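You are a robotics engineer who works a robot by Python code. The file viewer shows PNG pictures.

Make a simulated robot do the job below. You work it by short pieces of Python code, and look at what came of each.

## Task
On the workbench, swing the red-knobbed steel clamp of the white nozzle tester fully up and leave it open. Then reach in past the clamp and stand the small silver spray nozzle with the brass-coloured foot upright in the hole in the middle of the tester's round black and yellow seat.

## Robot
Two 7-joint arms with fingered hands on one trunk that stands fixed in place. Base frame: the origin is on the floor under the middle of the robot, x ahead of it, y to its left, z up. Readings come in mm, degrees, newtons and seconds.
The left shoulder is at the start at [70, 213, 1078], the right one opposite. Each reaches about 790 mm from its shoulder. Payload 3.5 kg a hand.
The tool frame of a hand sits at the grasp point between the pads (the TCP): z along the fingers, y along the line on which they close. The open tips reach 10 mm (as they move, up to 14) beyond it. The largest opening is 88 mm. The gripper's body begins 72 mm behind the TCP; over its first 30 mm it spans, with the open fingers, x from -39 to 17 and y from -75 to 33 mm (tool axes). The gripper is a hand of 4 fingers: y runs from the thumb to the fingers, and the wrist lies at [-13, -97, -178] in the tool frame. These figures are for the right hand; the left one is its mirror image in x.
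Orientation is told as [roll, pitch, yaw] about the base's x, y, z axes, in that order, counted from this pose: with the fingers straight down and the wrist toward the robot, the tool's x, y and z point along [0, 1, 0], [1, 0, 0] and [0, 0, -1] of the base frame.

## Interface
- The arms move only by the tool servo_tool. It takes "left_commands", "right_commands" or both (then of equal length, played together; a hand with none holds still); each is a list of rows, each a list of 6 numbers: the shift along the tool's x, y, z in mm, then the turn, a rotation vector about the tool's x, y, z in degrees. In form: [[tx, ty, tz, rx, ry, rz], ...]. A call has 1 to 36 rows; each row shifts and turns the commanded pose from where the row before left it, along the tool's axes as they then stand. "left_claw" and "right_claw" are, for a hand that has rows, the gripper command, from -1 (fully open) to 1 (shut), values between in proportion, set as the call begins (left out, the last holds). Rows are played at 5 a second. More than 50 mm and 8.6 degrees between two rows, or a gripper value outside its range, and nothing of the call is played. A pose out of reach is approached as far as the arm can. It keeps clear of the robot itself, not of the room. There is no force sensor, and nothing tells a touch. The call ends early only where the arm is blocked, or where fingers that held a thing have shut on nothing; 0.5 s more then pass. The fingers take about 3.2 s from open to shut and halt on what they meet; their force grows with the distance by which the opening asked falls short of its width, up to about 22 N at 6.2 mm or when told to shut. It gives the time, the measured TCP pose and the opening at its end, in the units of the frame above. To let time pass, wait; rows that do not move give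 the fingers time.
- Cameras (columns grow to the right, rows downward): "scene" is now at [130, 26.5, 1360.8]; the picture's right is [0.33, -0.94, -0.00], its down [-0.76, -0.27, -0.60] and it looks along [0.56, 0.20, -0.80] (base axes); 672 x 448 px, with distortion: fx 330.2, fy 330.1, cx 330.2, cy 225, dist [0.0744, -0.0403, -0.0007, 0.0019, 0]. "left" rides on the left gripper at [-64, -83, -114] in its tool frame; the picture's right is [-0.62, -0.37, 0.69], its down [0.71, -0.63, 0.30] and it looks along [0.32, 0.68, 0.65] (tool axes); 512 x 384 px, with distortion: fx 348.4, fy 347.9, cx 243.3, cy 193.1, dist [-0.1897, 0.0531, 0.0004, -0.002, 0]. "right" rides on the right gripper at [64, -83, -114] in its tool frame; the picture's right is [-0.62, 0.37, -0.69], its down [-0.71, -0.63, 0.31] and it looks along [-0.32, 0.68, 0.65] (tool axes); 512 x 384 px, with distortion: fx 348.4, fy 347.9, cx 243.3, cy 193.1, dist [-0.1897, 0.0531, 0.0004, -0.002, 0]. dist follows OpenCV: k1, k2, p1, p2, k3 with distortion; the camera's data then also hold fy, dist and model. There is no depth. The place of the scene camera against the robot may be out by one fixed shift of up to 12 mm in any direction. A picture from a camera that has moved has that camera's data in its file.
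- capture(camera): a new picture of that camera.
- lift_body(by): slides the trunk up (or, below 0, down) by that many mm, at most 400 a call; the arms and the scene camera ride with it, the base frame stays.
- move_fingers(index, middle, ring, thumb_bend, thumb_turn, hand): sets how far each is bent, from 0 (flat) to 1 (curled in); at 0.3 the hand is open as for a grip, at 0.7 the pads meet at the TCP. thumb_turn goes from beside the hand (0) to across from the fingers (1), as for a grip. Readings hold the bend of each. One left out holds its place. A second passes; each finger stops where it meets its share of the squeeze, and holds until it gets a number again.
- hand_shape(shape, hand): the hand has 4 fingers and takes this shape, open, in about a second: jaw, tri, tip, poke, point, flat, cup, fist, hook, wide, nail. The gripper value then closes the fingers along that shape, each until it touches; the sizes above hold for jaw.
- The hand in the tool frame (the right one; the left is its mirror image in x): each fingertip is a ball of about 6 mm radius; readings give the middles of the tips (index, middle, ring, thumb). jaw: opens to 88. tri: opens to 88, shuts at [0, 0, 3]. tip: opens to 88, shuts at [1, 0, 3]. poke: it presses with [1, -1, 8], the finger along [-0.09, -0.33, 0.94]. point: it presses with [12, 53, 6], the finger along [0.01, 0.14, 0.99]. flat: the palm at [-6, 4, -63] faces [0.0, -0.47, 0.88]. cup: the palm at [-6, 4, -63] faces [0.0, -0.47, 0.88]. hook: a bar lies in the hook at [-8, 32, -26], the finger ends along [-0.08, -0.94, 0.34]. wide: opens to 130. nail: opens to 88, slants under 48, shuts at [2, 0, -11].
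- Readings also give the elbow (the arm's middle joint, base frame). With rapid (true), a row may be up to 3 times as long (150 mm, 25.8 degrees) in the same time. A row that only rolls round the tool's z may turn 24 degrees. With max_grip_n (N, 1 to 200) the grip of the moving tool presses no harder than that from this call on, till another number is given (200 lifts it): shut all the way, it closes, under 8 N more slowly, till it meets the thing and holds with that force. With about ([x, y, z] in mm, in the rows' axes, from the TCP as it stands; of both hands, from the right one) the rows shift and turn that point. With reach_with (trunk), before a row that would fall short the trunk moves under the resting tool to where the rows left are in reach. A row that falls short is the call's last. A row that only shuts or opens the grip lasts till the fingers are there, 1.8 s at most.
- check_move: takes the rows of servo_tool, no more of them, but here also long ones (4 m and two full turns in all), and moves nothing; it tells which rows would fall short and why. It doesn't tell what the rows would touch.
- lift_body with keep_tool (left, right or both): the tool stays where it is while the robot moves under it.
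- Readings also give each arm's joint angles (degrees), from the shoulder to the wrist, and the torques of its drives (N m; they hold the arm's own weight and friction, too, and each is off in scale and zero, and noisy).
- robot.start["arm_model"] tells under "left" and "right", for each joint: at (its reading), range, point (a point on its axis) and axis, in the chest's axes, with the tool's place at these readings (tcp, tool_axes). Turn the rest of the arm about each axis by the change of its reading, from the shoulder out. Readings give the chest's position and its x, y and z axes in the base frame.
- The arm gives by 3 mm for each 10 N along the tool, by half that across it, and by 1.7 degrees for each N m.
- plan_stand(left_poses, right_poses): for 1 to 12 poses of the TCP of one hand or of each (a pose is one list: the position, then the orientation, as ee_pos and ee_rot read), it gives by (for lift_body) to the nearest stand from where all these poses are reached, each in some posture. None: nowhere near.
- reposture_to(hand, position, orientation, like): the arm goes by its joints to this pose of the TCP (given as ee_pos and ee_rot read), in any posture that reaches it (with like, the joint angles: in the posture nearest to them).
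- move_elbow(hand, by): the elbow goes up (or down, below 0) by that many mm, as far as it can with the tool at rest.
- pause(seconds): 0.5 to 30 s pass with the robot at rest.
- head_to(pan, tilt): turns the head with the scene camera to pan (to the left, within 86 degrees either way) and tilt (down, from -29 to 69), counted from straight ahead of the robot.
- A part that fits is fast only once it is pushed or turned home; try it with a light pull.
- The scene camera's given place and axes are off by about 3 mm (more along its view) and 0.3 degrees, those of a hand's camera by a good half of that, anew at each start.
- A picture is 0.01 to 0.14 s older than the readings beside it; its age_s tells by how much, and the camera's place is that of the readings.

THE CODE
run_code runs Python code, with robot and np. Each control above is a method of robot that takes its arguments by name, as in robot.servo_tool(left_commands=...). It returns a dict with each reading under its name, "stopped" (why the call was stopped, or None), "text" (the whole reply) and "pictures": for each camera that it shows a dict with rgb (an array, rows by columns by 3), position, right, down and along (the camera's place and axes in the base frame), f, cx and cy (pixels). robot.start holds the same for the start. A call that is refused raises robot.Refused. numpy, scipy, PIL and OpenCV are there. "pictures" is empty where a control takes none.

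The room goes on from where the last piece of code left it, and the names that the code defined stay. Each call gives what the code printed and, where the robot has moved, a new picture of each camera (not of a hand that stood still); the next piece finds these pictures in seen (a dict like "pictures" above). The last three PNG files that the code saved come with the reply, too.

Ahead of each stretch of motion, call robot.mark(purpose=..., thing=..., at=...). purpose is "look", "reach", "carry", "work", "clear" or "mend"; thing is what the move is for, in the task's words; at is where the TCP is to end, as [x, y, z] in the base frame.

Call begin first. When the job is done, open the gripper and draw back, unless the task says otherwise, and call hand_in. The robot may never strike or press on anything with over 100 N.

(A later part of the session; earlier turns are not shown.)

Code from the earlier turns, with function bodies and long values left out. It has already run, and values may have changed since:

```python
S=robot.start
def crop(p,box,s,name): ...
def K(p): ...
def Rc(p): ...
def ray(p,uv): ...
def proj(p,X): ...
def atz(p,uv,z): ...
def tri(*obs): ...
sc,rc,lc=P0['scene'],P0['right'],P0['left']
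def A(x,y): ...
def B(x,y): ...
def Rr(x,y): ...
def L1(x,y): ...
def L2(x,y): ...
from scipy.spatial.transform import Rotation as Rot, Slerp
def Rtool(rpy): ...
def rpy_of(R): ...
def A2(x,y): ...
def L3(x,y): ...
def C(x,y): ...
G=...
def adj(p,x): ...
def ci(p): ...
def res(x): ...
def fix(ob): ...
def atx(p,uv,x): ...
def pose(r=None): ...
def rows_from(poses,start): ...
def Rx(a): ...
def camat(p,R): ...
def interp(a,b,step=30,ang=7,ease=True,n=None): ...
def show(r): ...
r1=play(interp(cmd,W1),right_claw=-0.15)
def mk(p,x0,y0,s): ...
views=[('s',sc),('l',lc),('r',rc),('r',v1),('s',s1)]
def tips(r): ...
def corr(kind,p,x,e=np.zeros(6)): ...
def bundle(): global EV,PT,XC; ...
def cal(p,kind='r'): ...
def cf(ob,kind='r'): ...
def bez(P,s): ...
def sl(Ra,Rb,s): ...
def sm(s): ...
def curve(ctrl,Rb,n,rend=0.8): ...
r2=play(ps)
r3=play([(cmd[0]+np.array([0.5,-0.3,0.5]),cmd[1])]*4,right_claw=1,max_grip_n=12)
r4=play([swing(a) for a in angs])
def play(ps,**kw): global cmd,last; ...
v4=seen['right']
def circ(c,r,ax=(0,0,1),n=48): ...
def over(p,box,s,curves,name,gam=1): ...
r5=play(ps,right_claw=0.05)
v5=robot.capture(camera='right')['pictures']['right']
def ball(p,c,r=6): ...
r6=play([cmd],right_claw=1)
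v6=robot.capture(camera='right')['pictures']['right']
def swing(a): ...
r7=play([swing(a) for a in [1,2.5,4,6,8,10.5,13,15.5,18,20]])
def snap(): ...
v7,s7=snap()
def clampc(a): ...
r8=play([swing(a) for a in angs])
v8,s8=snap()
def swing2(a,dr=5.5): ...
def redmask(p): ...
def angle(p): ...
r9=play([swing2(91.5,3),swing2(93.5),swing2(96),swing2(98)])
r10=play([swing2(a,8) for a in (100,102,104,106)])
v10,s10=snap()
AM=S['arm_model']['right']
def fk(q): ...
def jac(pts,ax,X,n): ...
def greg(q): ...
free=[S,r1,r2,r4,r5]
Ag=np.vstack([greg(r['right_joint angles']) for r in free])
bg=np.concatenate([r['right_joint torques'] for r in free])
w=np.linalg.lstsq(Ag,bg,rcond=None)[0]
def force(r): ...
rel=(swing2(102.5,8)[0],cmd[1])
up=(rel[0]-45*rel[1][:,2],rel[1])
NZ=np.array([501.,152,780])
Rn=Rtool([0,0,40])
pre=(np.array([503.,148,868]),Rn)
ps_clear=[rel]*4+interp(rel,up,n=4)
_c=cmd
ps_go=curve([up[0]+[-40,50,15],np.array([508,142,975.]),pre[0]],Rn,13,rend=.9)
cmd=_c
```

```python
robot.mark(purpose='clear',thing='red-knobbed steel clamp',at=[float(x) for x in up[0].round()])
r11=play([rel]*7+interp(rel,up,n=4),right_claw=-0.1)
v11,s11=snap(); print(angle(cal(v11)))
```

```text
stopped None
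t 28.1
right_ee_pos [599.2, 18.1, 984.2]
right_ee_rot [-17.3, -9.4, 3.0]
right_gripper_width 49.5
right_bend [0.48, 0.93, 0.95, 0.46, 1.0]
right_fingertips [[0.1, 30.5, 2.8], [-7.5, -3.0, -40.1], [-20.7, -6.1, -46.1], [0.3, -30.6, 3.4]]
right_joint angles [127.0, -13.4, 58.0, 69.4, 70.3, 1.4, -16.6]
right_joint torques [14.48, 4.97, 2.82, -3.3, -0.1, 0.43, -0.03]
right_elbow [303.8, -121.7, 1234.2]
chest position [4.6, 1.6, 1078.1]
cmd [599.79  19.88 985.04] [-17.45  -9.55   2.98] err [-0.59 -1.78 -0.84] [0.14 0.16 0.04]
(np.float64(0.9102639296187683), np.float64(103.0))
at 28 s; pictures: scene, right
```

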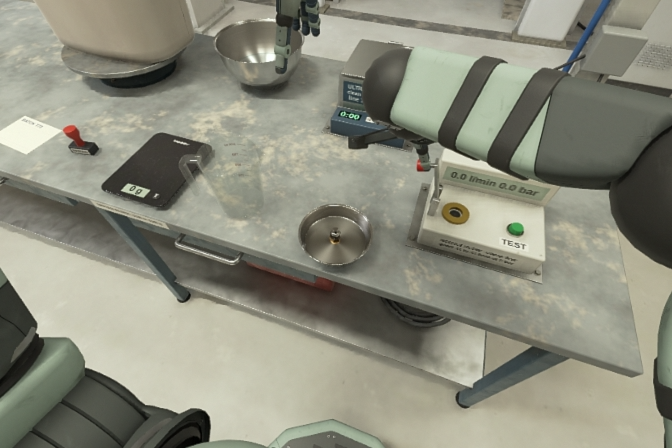

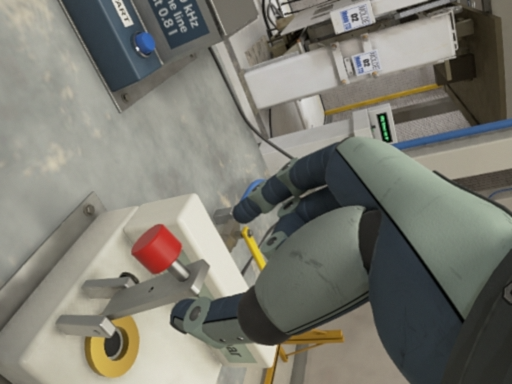

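```python
robot.mark(purpose='reach',thing='small silver spray nozzle',at=[501,152,805])
r12=play(ps_go)
last=r12=robot.hand_shape(shape='tri',hand='right'); show(r12)
v12,s12=snap()
crop(v12,(90,225,200,315),10,'a.png')
```

```text
stopped None
t 31.2
right_ee_pos [501.0, 147.4, 867.8]
right_ee_rot [-0.1, -0.1, 39.7]
right_gripper_width 49.5
right_bend [0.48, 0.93, 0.95, 0.46, 1.0]
right_fingertips [[0.1, 30.5, 2.8], [-7.5, -3.0, -40.1], [-20.7, -6.1, -46.1], [0.3, -30.6, 3.4]]
right_joint angles [113.8, -6.5, 64.0, 84.9, 41.5, 4.7, -33.5]
right_joint torques [14.27, 3.44, 4.97, -2.08, -0.63, 0.35, 0.05]
right_elbow [339.8, -152.8, 1183.0]
chest position [4.7, 1.5, 1077.8]
cmd [503. 148. 868.] [-0.  0. 40.] err [-2.  -0.6 -0.2] [-0.01 -0.14 -0.3 ]
stopped None
t 32.1
right_ee_pos [502.2, 147.7, 866.9]
right_ee_rot [-0.1, 0.0, 39.7]
right_gripper_width 78.9
right_bend [0.33, 0.34, 0.95, 0.35, 0.98]
right_fingertips [[6.4, 45.6, 3.2], [-7.1, 45.1, 4.2], [-20.7, -6.1, -46.1], [0.2, -48.5, 1.2]]
right_joint angles [113.8, -6.5, 64.0, 84.7, 41.5, 4.6, -33.6]
right_joint torques [14.44, 3.16, 4.94, -2.38, -0.69, 0.31, 0.0]
right_elbow [339.8, -152.8, 1183.0]
chest position [4.6, 1.5, 1077.8]
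at 32 s; pictures: scene, right, a.png
```

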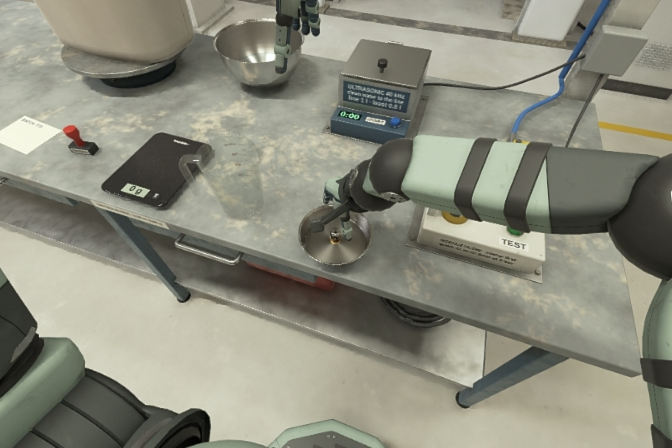

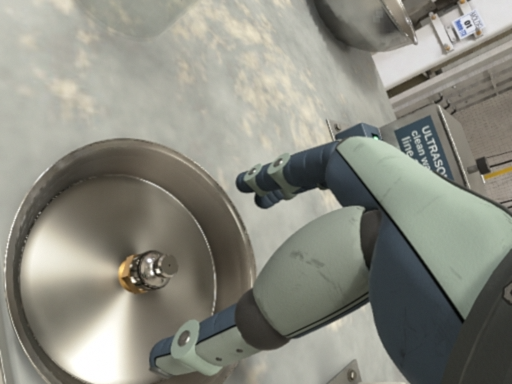

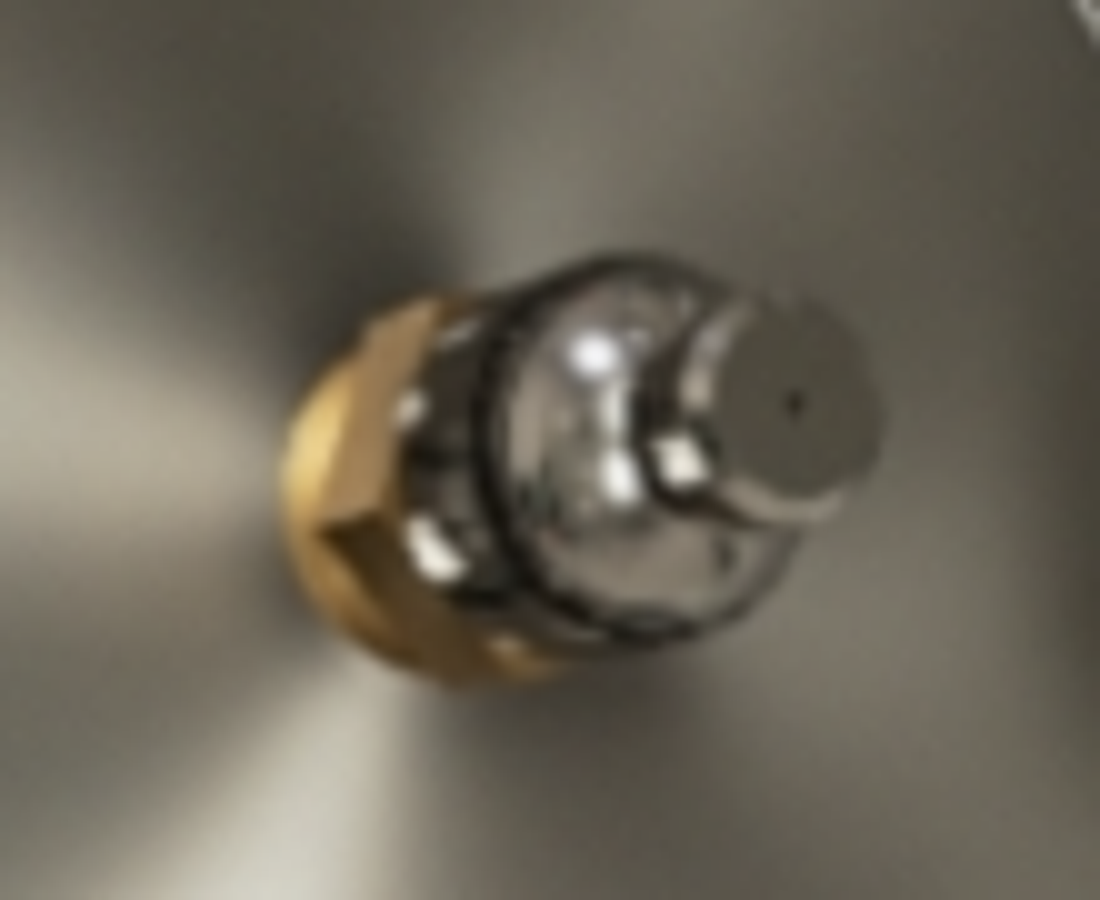

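```python
X7=mk(v7,70,170,5); X8=mk(v8,70,170,5); X10=mk(v10,70,170,5); X12=mk(v12,90,225,10); X4=mk(v4,90,250,6); X6=mk(v6,130,170,6)
views+= [('r',v4),('r',v6),('r',v7),('r',v8),('r',v12)]
for k,v in [('barhole',X4(676,465)),('ptl',X4(75,447)),('ptr',X4(186,490)),('barhole',X6(249,642)),('dispTL',X6(191,133)),
 ('dispTL',X7(511,141)),('ptl',X7(86,691)),('ptr',X7(176,708)),
 ('screwBL',X8(214,207)),('plateBL',X8(228,108)),('dispBL',X8(498,313)),('dispBR',X8(1090,971)),('dispTR',X8(1246,953)),('ptl',X8(260,752)),('ptr',X8(337,822))]: G[k]=G[k]+[v]
G['orifice']=[X12(797,403),L1(559,500)]
G['holec']=[X7(664,834),X8(411,895),mk(sc,390,120,8)(524,742)]
G['holec']=G['holec'][:2]
t5=tips(r5); X5=mk(v5,130,170,6)
bundle()
for k in ['orifice','holec','barhole','knob','ptl','ptr','screwBL','plateBL','plateFR','topFR']: print(k,PT[k])
print({i:EV[id(p)] for i,(k,p) in enumerate(views)})
print((proj(cal(sc,'s'),PT['orifice'])[0]+.5-[290,195])*10)
def nozzle(top,ax=(0,0,1)):
    ax=np.array(ax,float); return [circ(top-ax*d,r,ax) for d,r in [(0,5),(12,10),(24,10),(30,11),(36,10)]]
over(cal(v12),(90,225,200,315),10,nozzle(PT['orifice']),'a.png')
over(cal(sc,'s'),(315,215,355,255),20,nozzle(PT['orifice']),'b.png')
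hc=PT['holec']
over(cal(v7),(145,285,265,384),9,[circ(hc,12),circ(hc,25),circ(hc-[0,0,6],10),circ(hc-[0,0,6],12)],'c.png')
```

```text
[[-0.81  0.76  4.07  0.01 -0.1   0.21]
 [ 0.23  0.46 -1.39  0.04  0.24  0.13]
 [ 0.42 -0.83 -1.96  0.06  0.11  0.17]] 31.757131629760025
orifice [497.1  150.28 830.99]
holec [607.41 -65.64 845.62]
barhole [606.85 -65.32 881.76]
knob [606.77 -95.62 911.22]
ptl [587.39 -14.07 886.01]
ptr [587.32 -25.92 886.08]
screwBL [712.21   0.44 785.1 ]
plateBL [731.61  10.13 783.38]
plateFR [ 542.82 -249.23  784.32]
topFR [ 552.44 -227.37  840.  ]
{0: array([ 0.05,  0.11,  0.02,  0.03, -0.03,  0.06]), 1: array([ 0.01,  0.03, -0.08,  0.01,  0.04,  0.02]), 2: array([-0.13, -0.33,  0.46, -0.04, -0.09, -0.03]), 3: array([-0.22, -0.12, -0.19, -0.02,  0.09,  0.02]), 4: array([-0.05, -0.11, -0.  , -0.03,  0.02, -0.04]), 5: array([ 0.24, -0.17, -0.35, -0.04,  0.  , -0.1 ]), 6: array([-0.22, -0.  , -0.11, -0.01,  0.03,  0.03]), 7: array([ 0.1 ,  0.03,  0.09,  0.01, -0.01,  0.  ]), 8: array([-0.09,  0.55,  0.56,  0.09, -0.04,  0.04]), 9: array([ 0.23,  0.18, -0.01,  0.02,  0.  ,  0.01]), 10: array([-0.01,  0.15, -0.  ,  0.02,  0.  ,  0.01])}
[447.63 343.52]
at 32 s; pictures: a.png, b.png, c.png
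```

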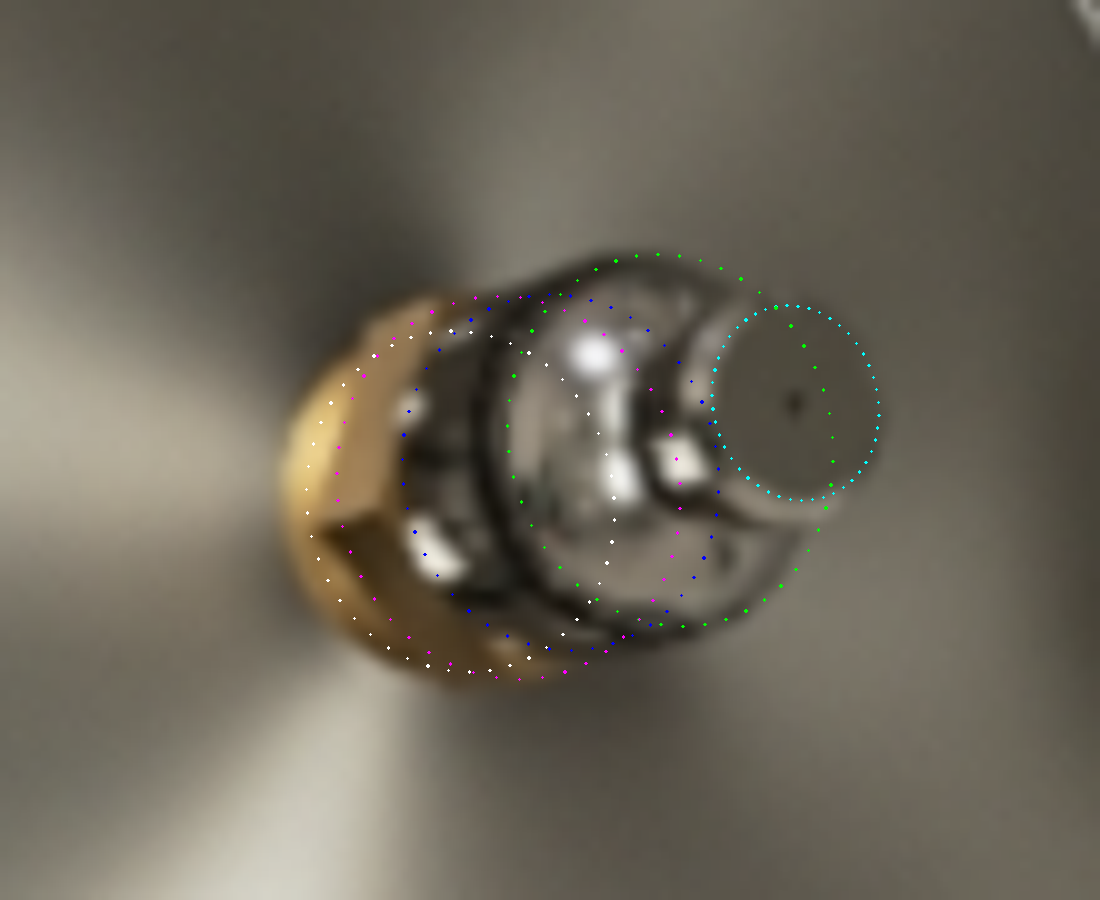

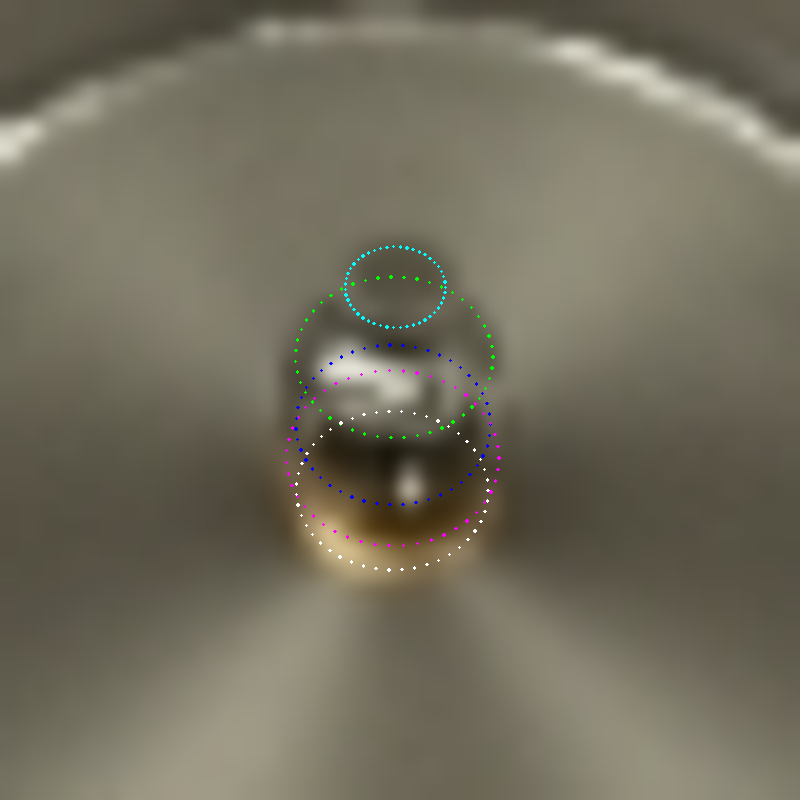

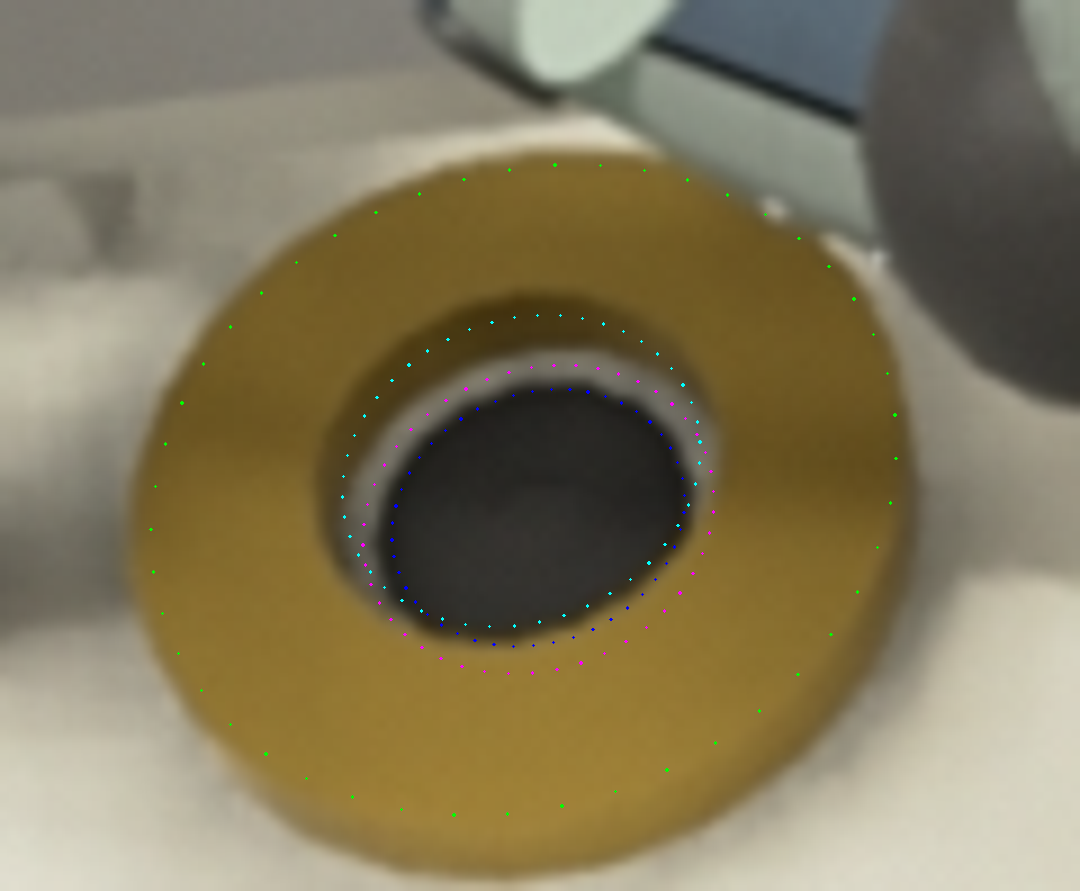

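```python
crop(v12,(0,125,270,384),4,'a.png')
top=PT['orifice']
for z in (785,793):
    print(z)
    for ob,k in [(L1(252,510),'l'),(L1(575,203),'l'),(L1(590,858),'l'),(B(447,210),'s'),(B(148,440),'s'),(B(690,310),'s'),((v12,(110,176)),'r'),((v12,(215,280)),'r'),((v12,(20,270)),'r'),((v12,(185,207)),'r')]:
        X=atz(*cf(ob,k),z); print(X,np.linalg.norm(X[:2]-top[:2]).round(1))
```

```text
785
[541.56 198.34 785.  ] 65.5
[544.42 106.11 785.  ] 64.7
[449.12 192.85 785.  ] 64.1
[563.59 173.12 785.  ] 70.3
[483.53 212.53 785.  ] 63.7
[555.04 113.95 785.  ] 68.4
[497.29 215.11 785.  ] 64.8
[563.86 135.04 785.  ] 68.5
[436.78 163.95 785.  ] 61.8
[551.85 191.38 785.  ] 68.5
793
[539.88 197.52 793.  ] 63.7
[542.69 106.8  793.  ] 63.0
[448.96 192.12 793.  ] 63.8
[557.6  171.11 793.  ] 64.0
[478.64 209.97 793.  ] 62.5
[549.16 112.76 793.  ] 64.2
[493.16 212.17 793.  ] 62.0
[557.03 135.35 793.  ] 61.8
[435.11 163.08 793.  ] 63.3
[545.51 189.4  793.  ] 62.2
at 32 s; pictures: a.png
```

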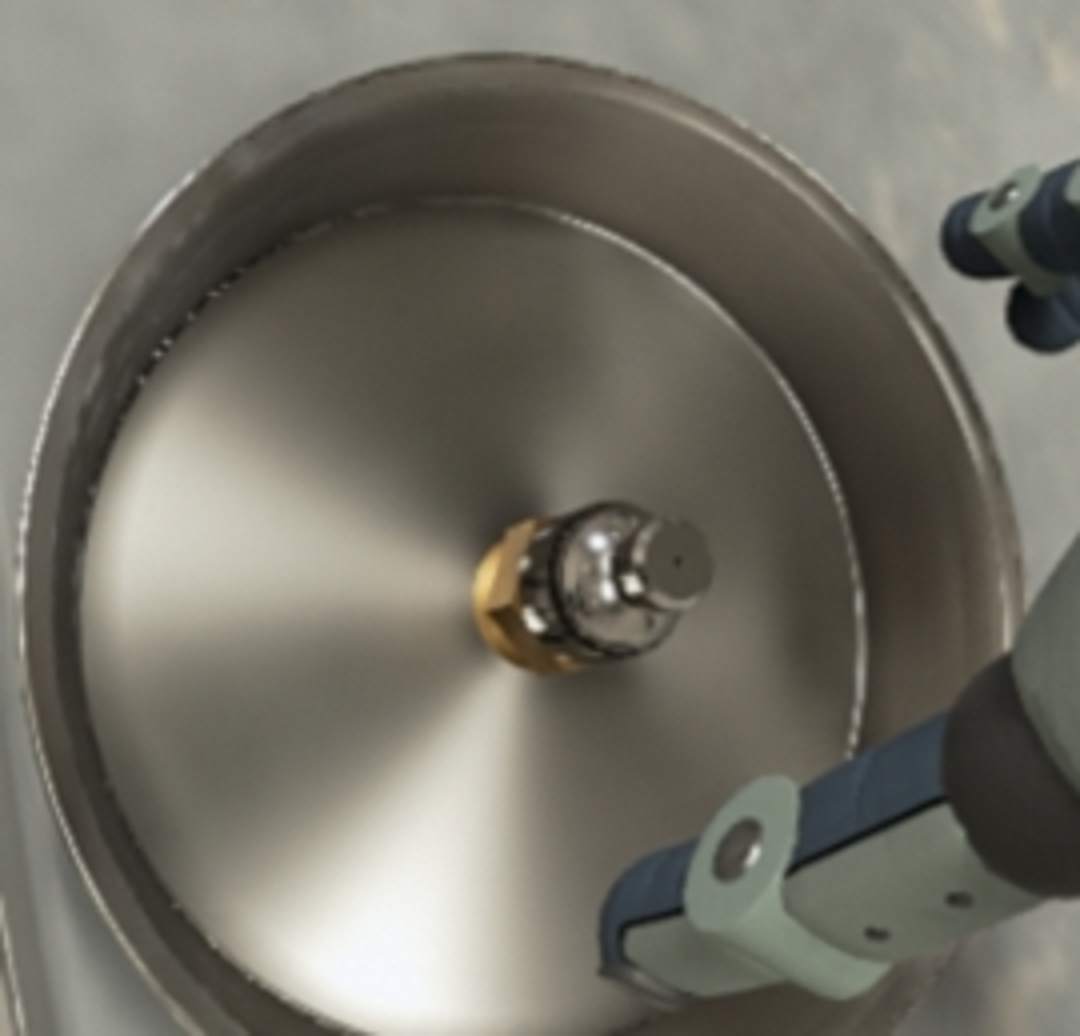

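```python
tg=np.array([top[0],top[1],813.])+Rn@np.array([0,0.7,0])+np.array([0.8,0.3,0.3])
ps=curve([tg+[0,0,25],tg],Rn,9)
r13=play(ps,right_claw=0.1)
v13,s13=snap(); t=tips(r13); print(t); p,R=pose(); print(R.T@(top-p))
over(cal(v13),(140,180,300,340),7,nozzle(top)[:2]+nozzle(top)[4:]+[ball(v13,t[i]) for i in (0,1,3)],'a.png')
l13=robot.capture(camera='left')['pictures']['left']; crop(l13,(392,200,512,370),6,'b.png'); crop(s13,(290,195,380,275),10,'c.png')
```

```text
stopped None
t 36.4
right_ee_pos [497.0, 149.8, 813.2]
right_ee_rot [0.0, 0.0, 39.7]
right_gripper_width 39.8
right_bend [0.51, 0.52, 0.95, 0.52, 1.0]
right_fingertips [[7.0, 25.8, 2.5], [-6.9, 26.2, 2.8], [-20.7, -6.1, -46.1], [0.7, -27.0, 3.3]]
right_joint angles [107.1, -8.2, 60.7, 83.5, 38.3, 10.3, -35.1]
right_joint torques [14.38, 2.14, 4.87, -1.53, -0.75, 0.38, 0.01]
right_elbow [352.7, -142.9, 1150.7]
chest position [4.7, 1.5, 1078.3]
cmd [498.44 151.03 813.3 ] [ 0.  0. 40.] err [-1.44 -1.23 -0.1 ] [ 0.   0.  -0.3]
[[512.38 171.67 810.7 ]
 [521.57 161.23 810.4 ]
 [505.53 129.98 859.3 ]
 [475.78 133.09 809.9 ]]
[  0.31   0.38 -17.79]
at 36 s; pictures: scene, right, a.png, b.png, c.png
```

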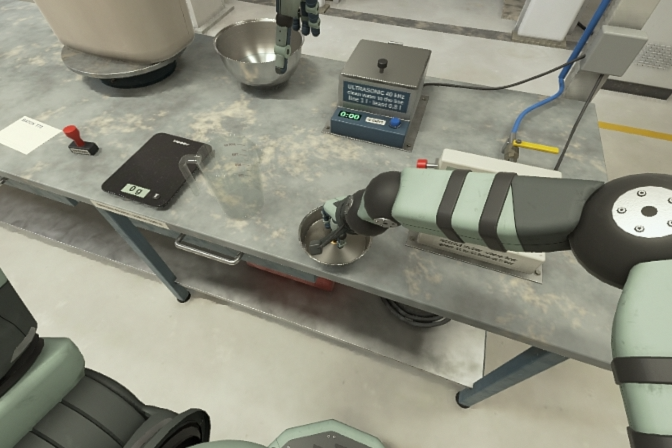

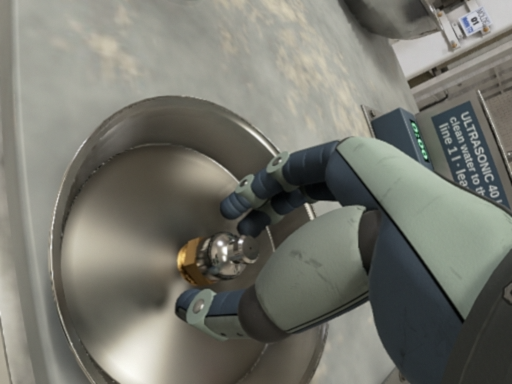

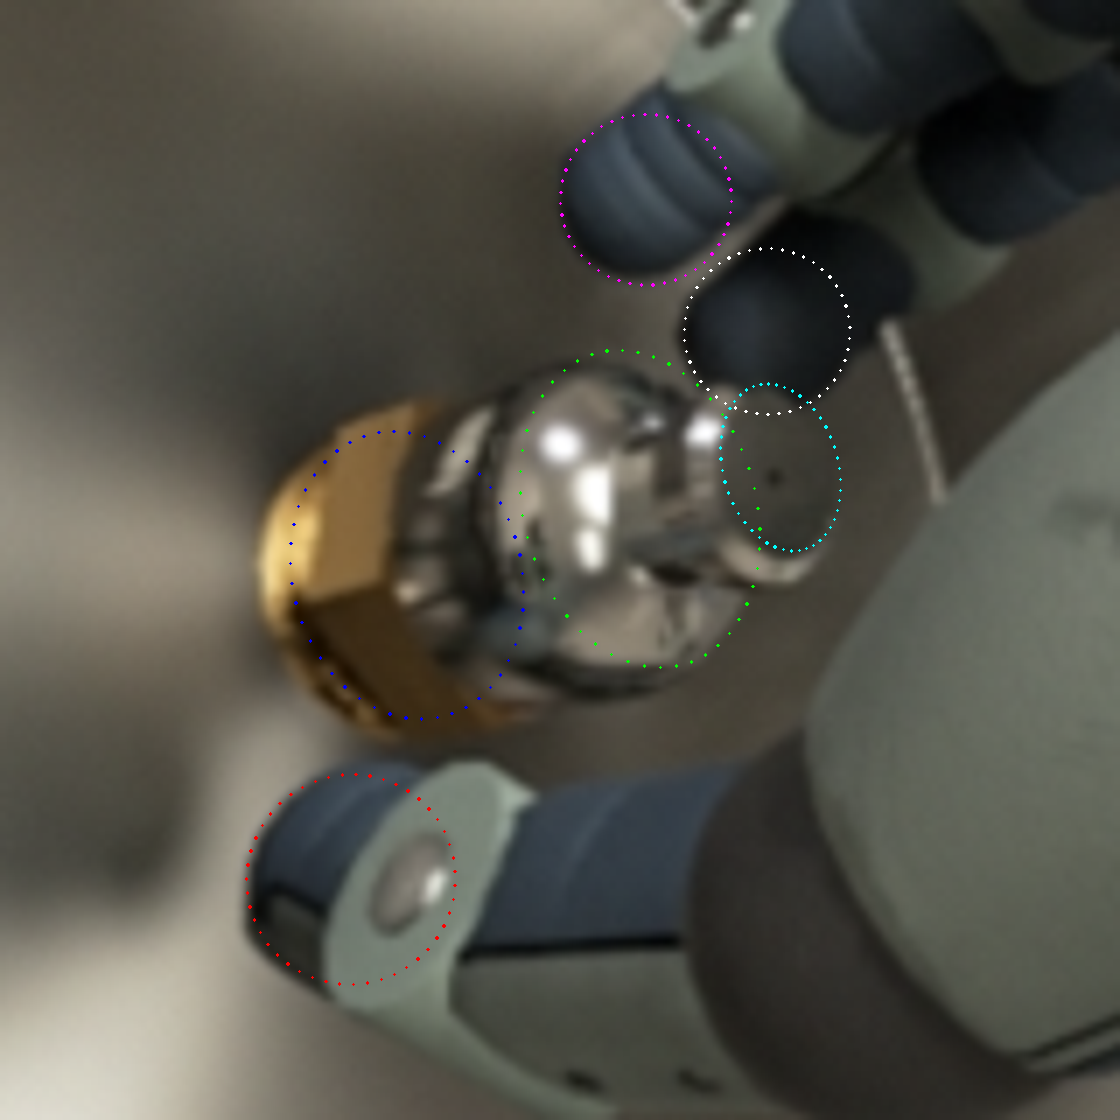

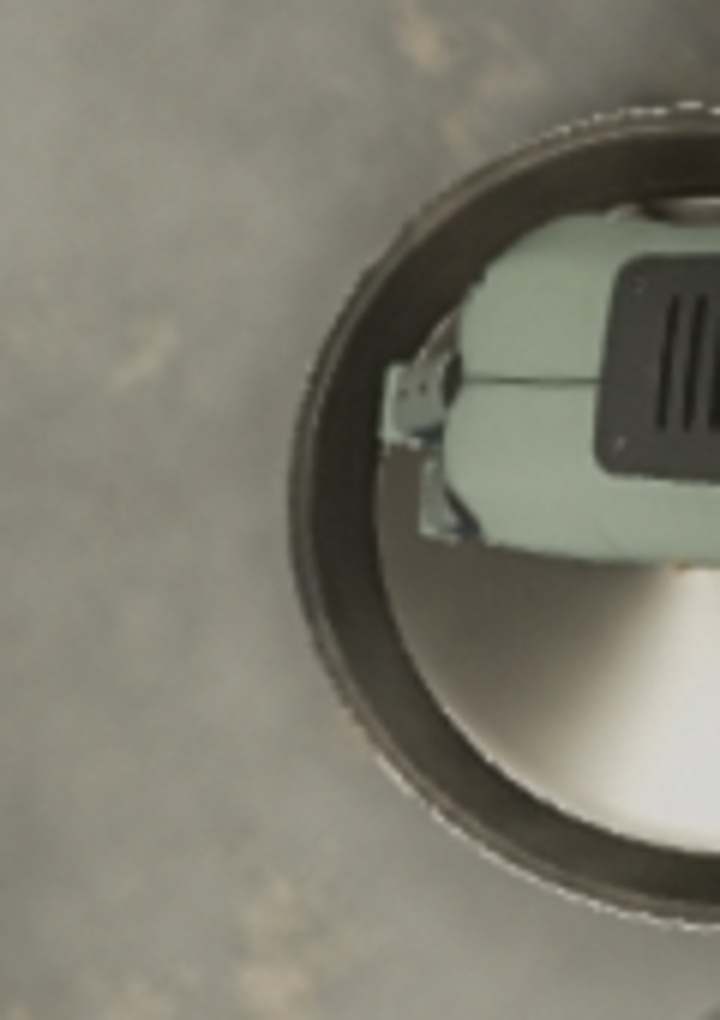

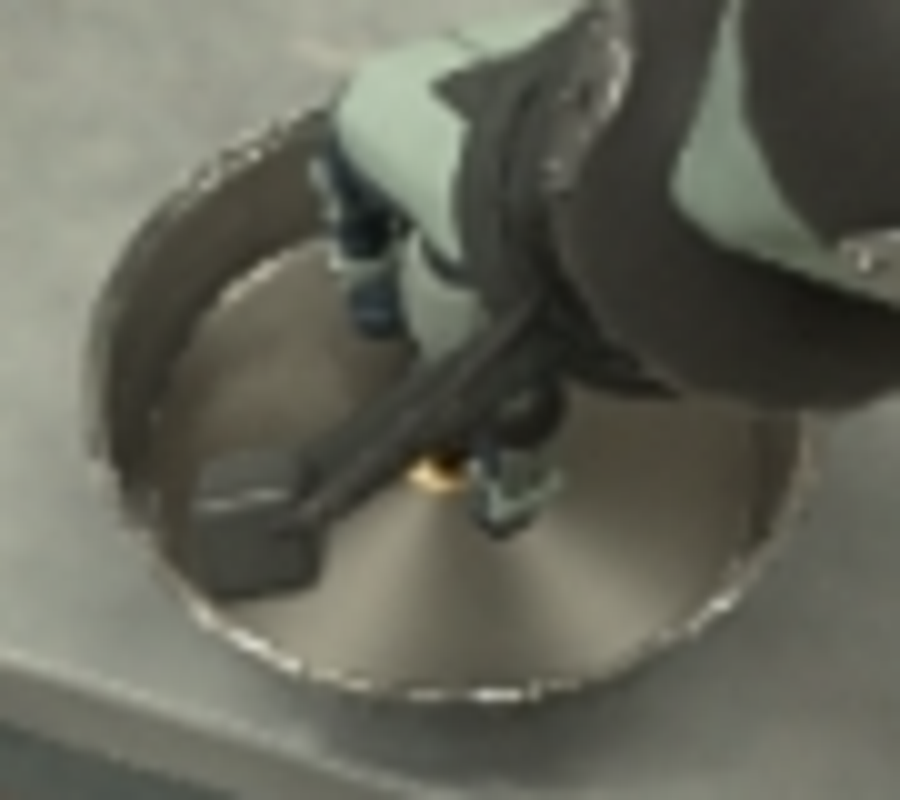

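```python
r14=play([cmd],right_claw=1,max_grip_n=12)
v14,s14=snap(); t=tips(r14); print(t)
over(cal(v14),(140,180,300,340),7,nozzle(top)[:2]+nozzle(top)[4:]+[ball(v14,t[i]) for i in (0,1,3)],'a.png')
```

```text
stopped None
t 38.3
right_ee_pos [497.8, 150.7, 813.1]
right_ee_rot [-0.1, -0.1, 39.7]
right_gripper_width 13.9
right_bend [0.64, 0.65, 0.98, 0.62, 1.0]
right_fingertips [[6.7, 13.4, 2.1], [-8.0, 12.1, 3.0], [-20.9, -6.5, -49.8], [0.2, -13.8, 2.3]]
right_joint angles [107.0, -8.4, 60.6, 83.3, 38.3, 10.2, -35.1]
right_joint torques [14.73, 2.16, 4.88, -1.75, -0.58, 0.27, 0.01]
right_elbow [350.4, -147.0, 1149.1]
chest position [4.6, 1.6, 1078.3]
cmd [498.44 151.03 813.3 ] [ 0.  0. 40.] err [-0.64 -0.33 -0.2 ] [-0.01 -0.14 -0.3 ]
[[503.84 164.41 811.01]
 [512.23 152.27 810.14]
 [506.03 130.48 862.92]
 [487.06 142.04 810.78]]
at 38 s; pictures: scene, right, a.png
```

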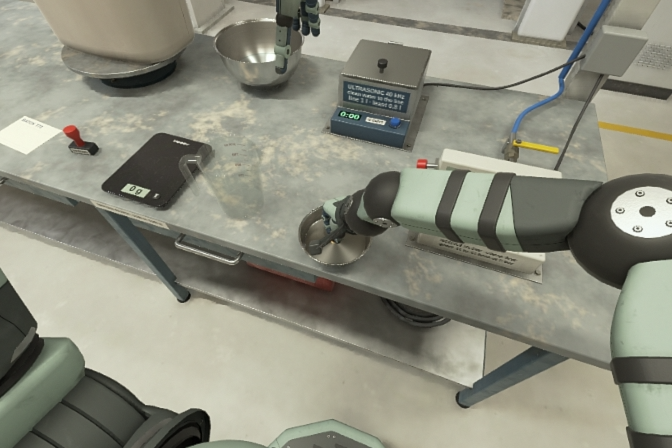

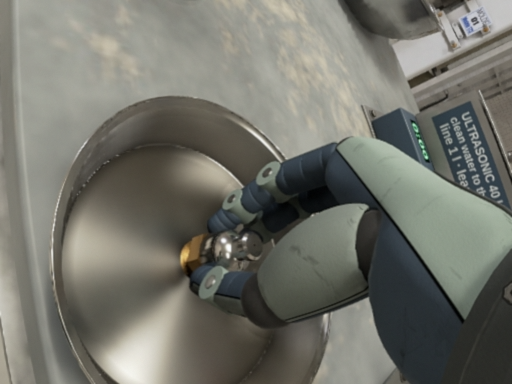

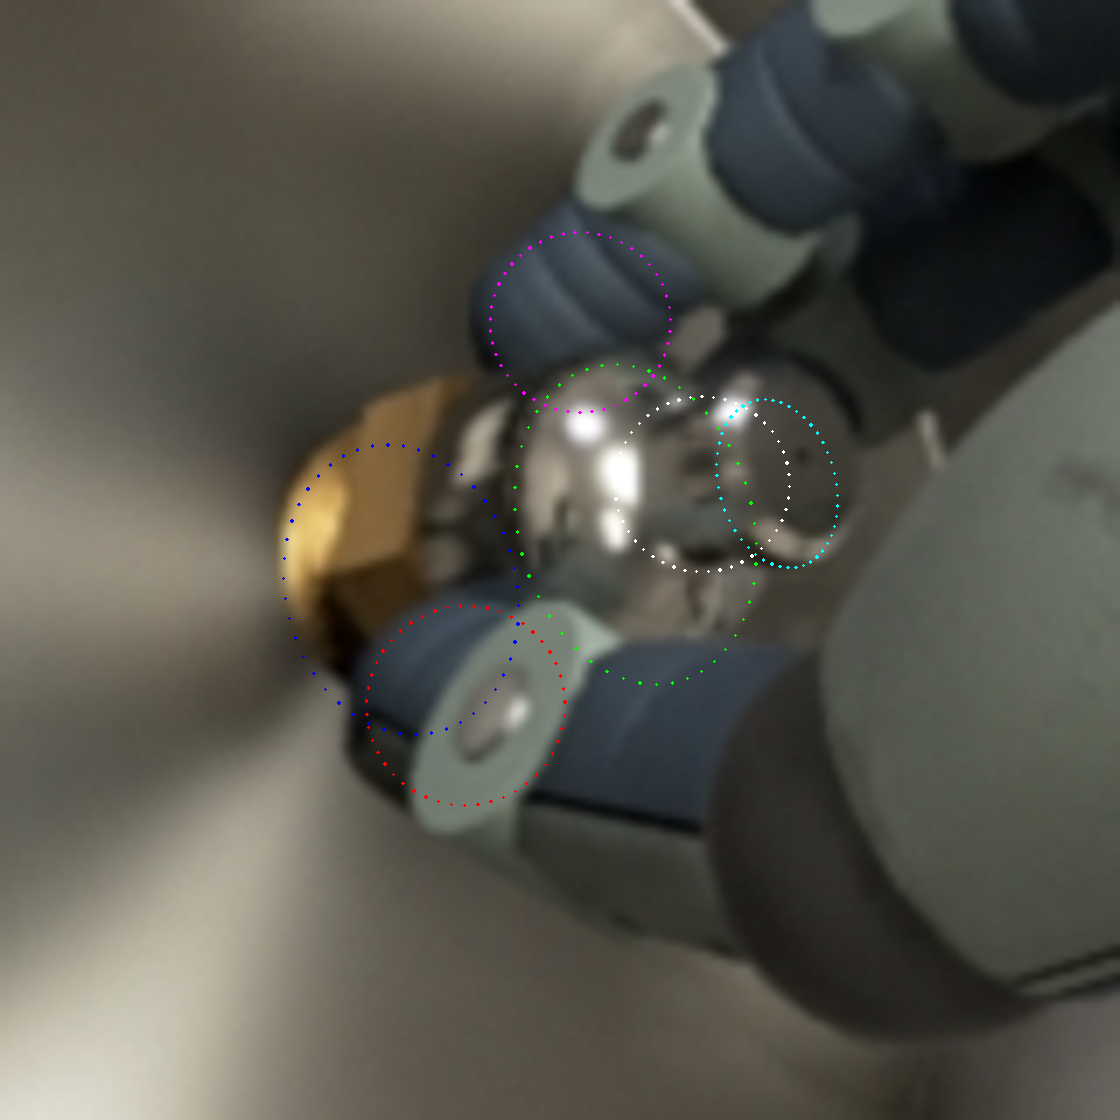

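```python
robot.mark(purpose='carry',thing='small silver spray nozzle',at=[607,-66,860])
r15=play([(cmd[0]+[0,0,d],cmd[1]) for d in (2,6,12,20,29,38,45)])
v15,s15=snap(); t=tips(r15)
crop(v15,(140,180,300,340),7,'a.png')
```

```text
stopped None
t 40.2
right_ee_pos [497.9, 148.8, 856.9]
right_ee_rot [-0.1, -0.1, 39.7]
right_gripper_width 13.7
right_bend [0.64, 0.65, 1.0, 0.62, 1.0]
right_fingertips [[7.4, 13.0, 4.1], [-8.0, 12.1, 3.0], [-21.7, -3.9, -55.4], [0.8, -13.6, 1.4]]
right_joint angles [112.7, -6.9, 63.7, 85.2, 41.3, 6.1, -33.2]
right_joint torques [14.75, 3.39, 5.18, -2.14, -0.71, 0.3, -0.01]
right_elbow [341.5, -148.9, 1177.8]
chest position [4.7, 1.6, 1078.3]
cmd [498.44 151.03 858.3 ] [ 0.  0. 40.] err [-0.54 -2.23 -1.4 ] [-0.01 -0.14 -0.3 ]
at 40 s; pictures: scene, right, a.png
```

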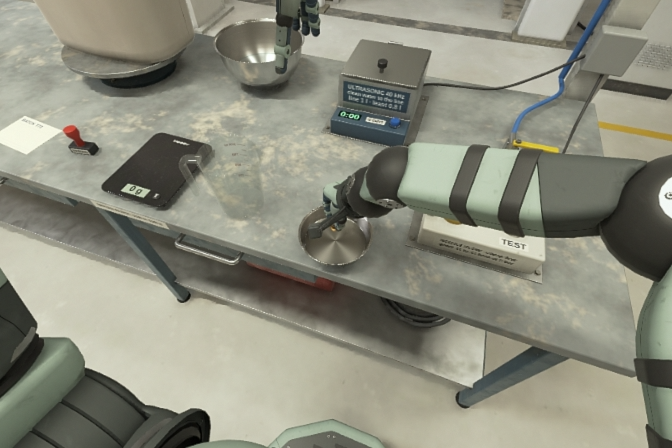

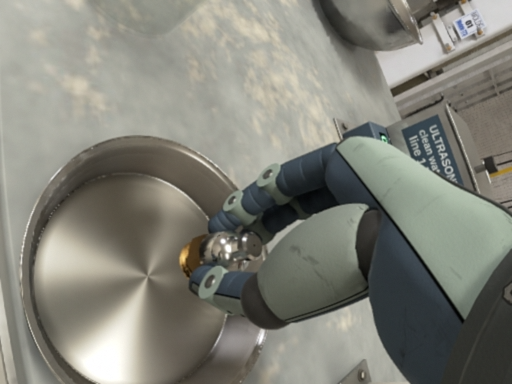

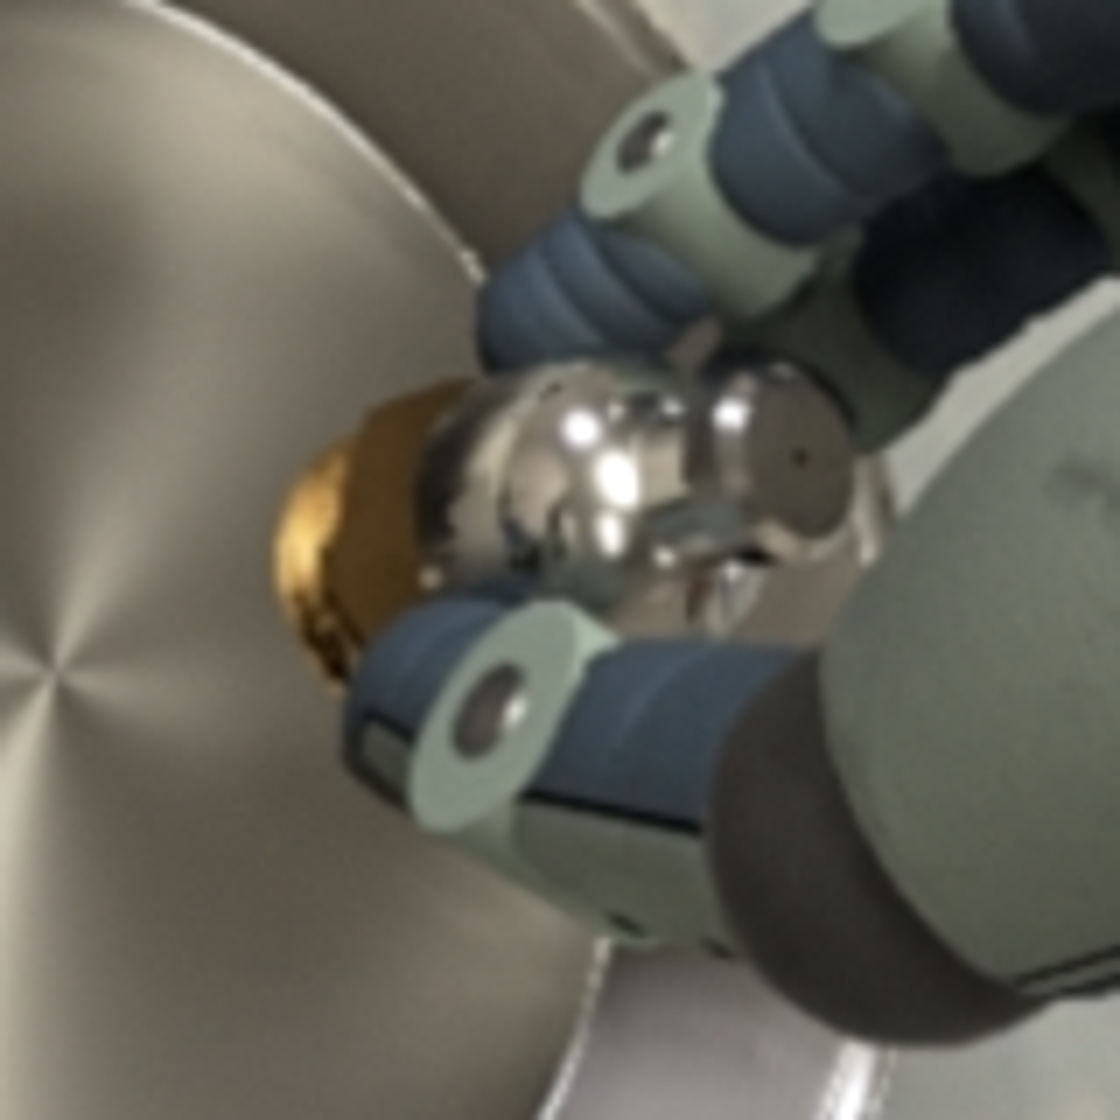

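```python
Rp=Rtool([0,0,3])
hov=(np.array([606.5,-65.5,878.]),Rp)
ps=curve([np.array([498,135,915.]),np.array([480,-70,905.]),np.array([550,-70,905.]),hov[0]+[0,0,18],hov[0]],Rp,19,rend=.7)
print(np.array([np.r_[p,rpy_of(R)[2]] for p,R in ps]))
ck=robot.check_move(right_commands=rows_from(ps+[(hov[0]-[0,0,20],Rp)],cmd))['text']; print(ck)
assert ck.startswith('every row')
r16=play(ps)
v16,s16=snap()
seatc=[circ(hc,13.5),circ(hc,26.3),circ(hc-[0,0,5.6],10.5)]
over(cal(v16),(120,190,290,340),7,seatc,'a.png'); over(cal(s16,'s'),(420,170,490,235),14,seatc,'b.png')
```

```text
[[498.28 147.76 865.2   38.63]
 [497.88 140.06 873.21  36.79]
 [497.39 126.6  881.26  34.54]
 [497.23 107.17 888.53  31.92]
 [498.05  82.78 894.47  29.  ]
 [500.58  55.4  898.83  25.83]
 [505.45  27.49 901.61  22.47]
 [512.97   1.45 902.97  18.97]
 [523.09 -20.84 903.14  15.38]
 [535.31 -38.32 902.35  11.76]
 [548.81 -50.78 900.8    8.18]
 [562.51 -58.73 898.64   4.67]
 [575.33 -63.15 895.99   3.  ]
 [586.36 -65.15 892.96   3.  ]
 [594.98 -65.77 889.69   3.  ]
 [600.97 -65.78 886.35   3.  ]
 [604.52 -65.63 883.13   3.  ]
 [606.13 -65.53 880.27   3.  ]
 [606.5  -65.5  878.     3.  ]]
every row is in reach
right fingertips at the last pose, as now bent (base frame): [[618.0, -59.0, 853.0], [618.0, -74.0, 854.0], [603.0, -87.0, 912.0], [592.0, -66.0, 855.0]]
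stopped None
t 44.5
right_ee_pos [606.0, -66.7, 875.7]
right_ee_rot [0.2, 0.0, 3.3]
right_gripper_width 12.3
right_bend [0.64, 0.65, 1.0, 0.63, 1.0]
right_fingertips [[7.4, 12.1, 3.8], [-8.0, 12.1, 3.0], [-20.8, -3.3, -55.1], [0.0, -14.9, 2.6]]
right_joint angles [115.3, 13.7, 57.2, 85.6, 51.7, 8.3, -20.3]
right_joint torques [16.71, 1.38, 5.07, -2.38, -0.46, 0.33, -0.01]
right_elbow [340.4, -258.5, 1189.5]
chest position [3.9, 1.0, 1078.6]
cmd [606.5 -65.5 878. ] [0. 0. 3.] err [-0.5 -1.2 -2.3] [0.2  0.01 0.3 ]
at 45 s; pictures: scene, right, a.png, b.png
```

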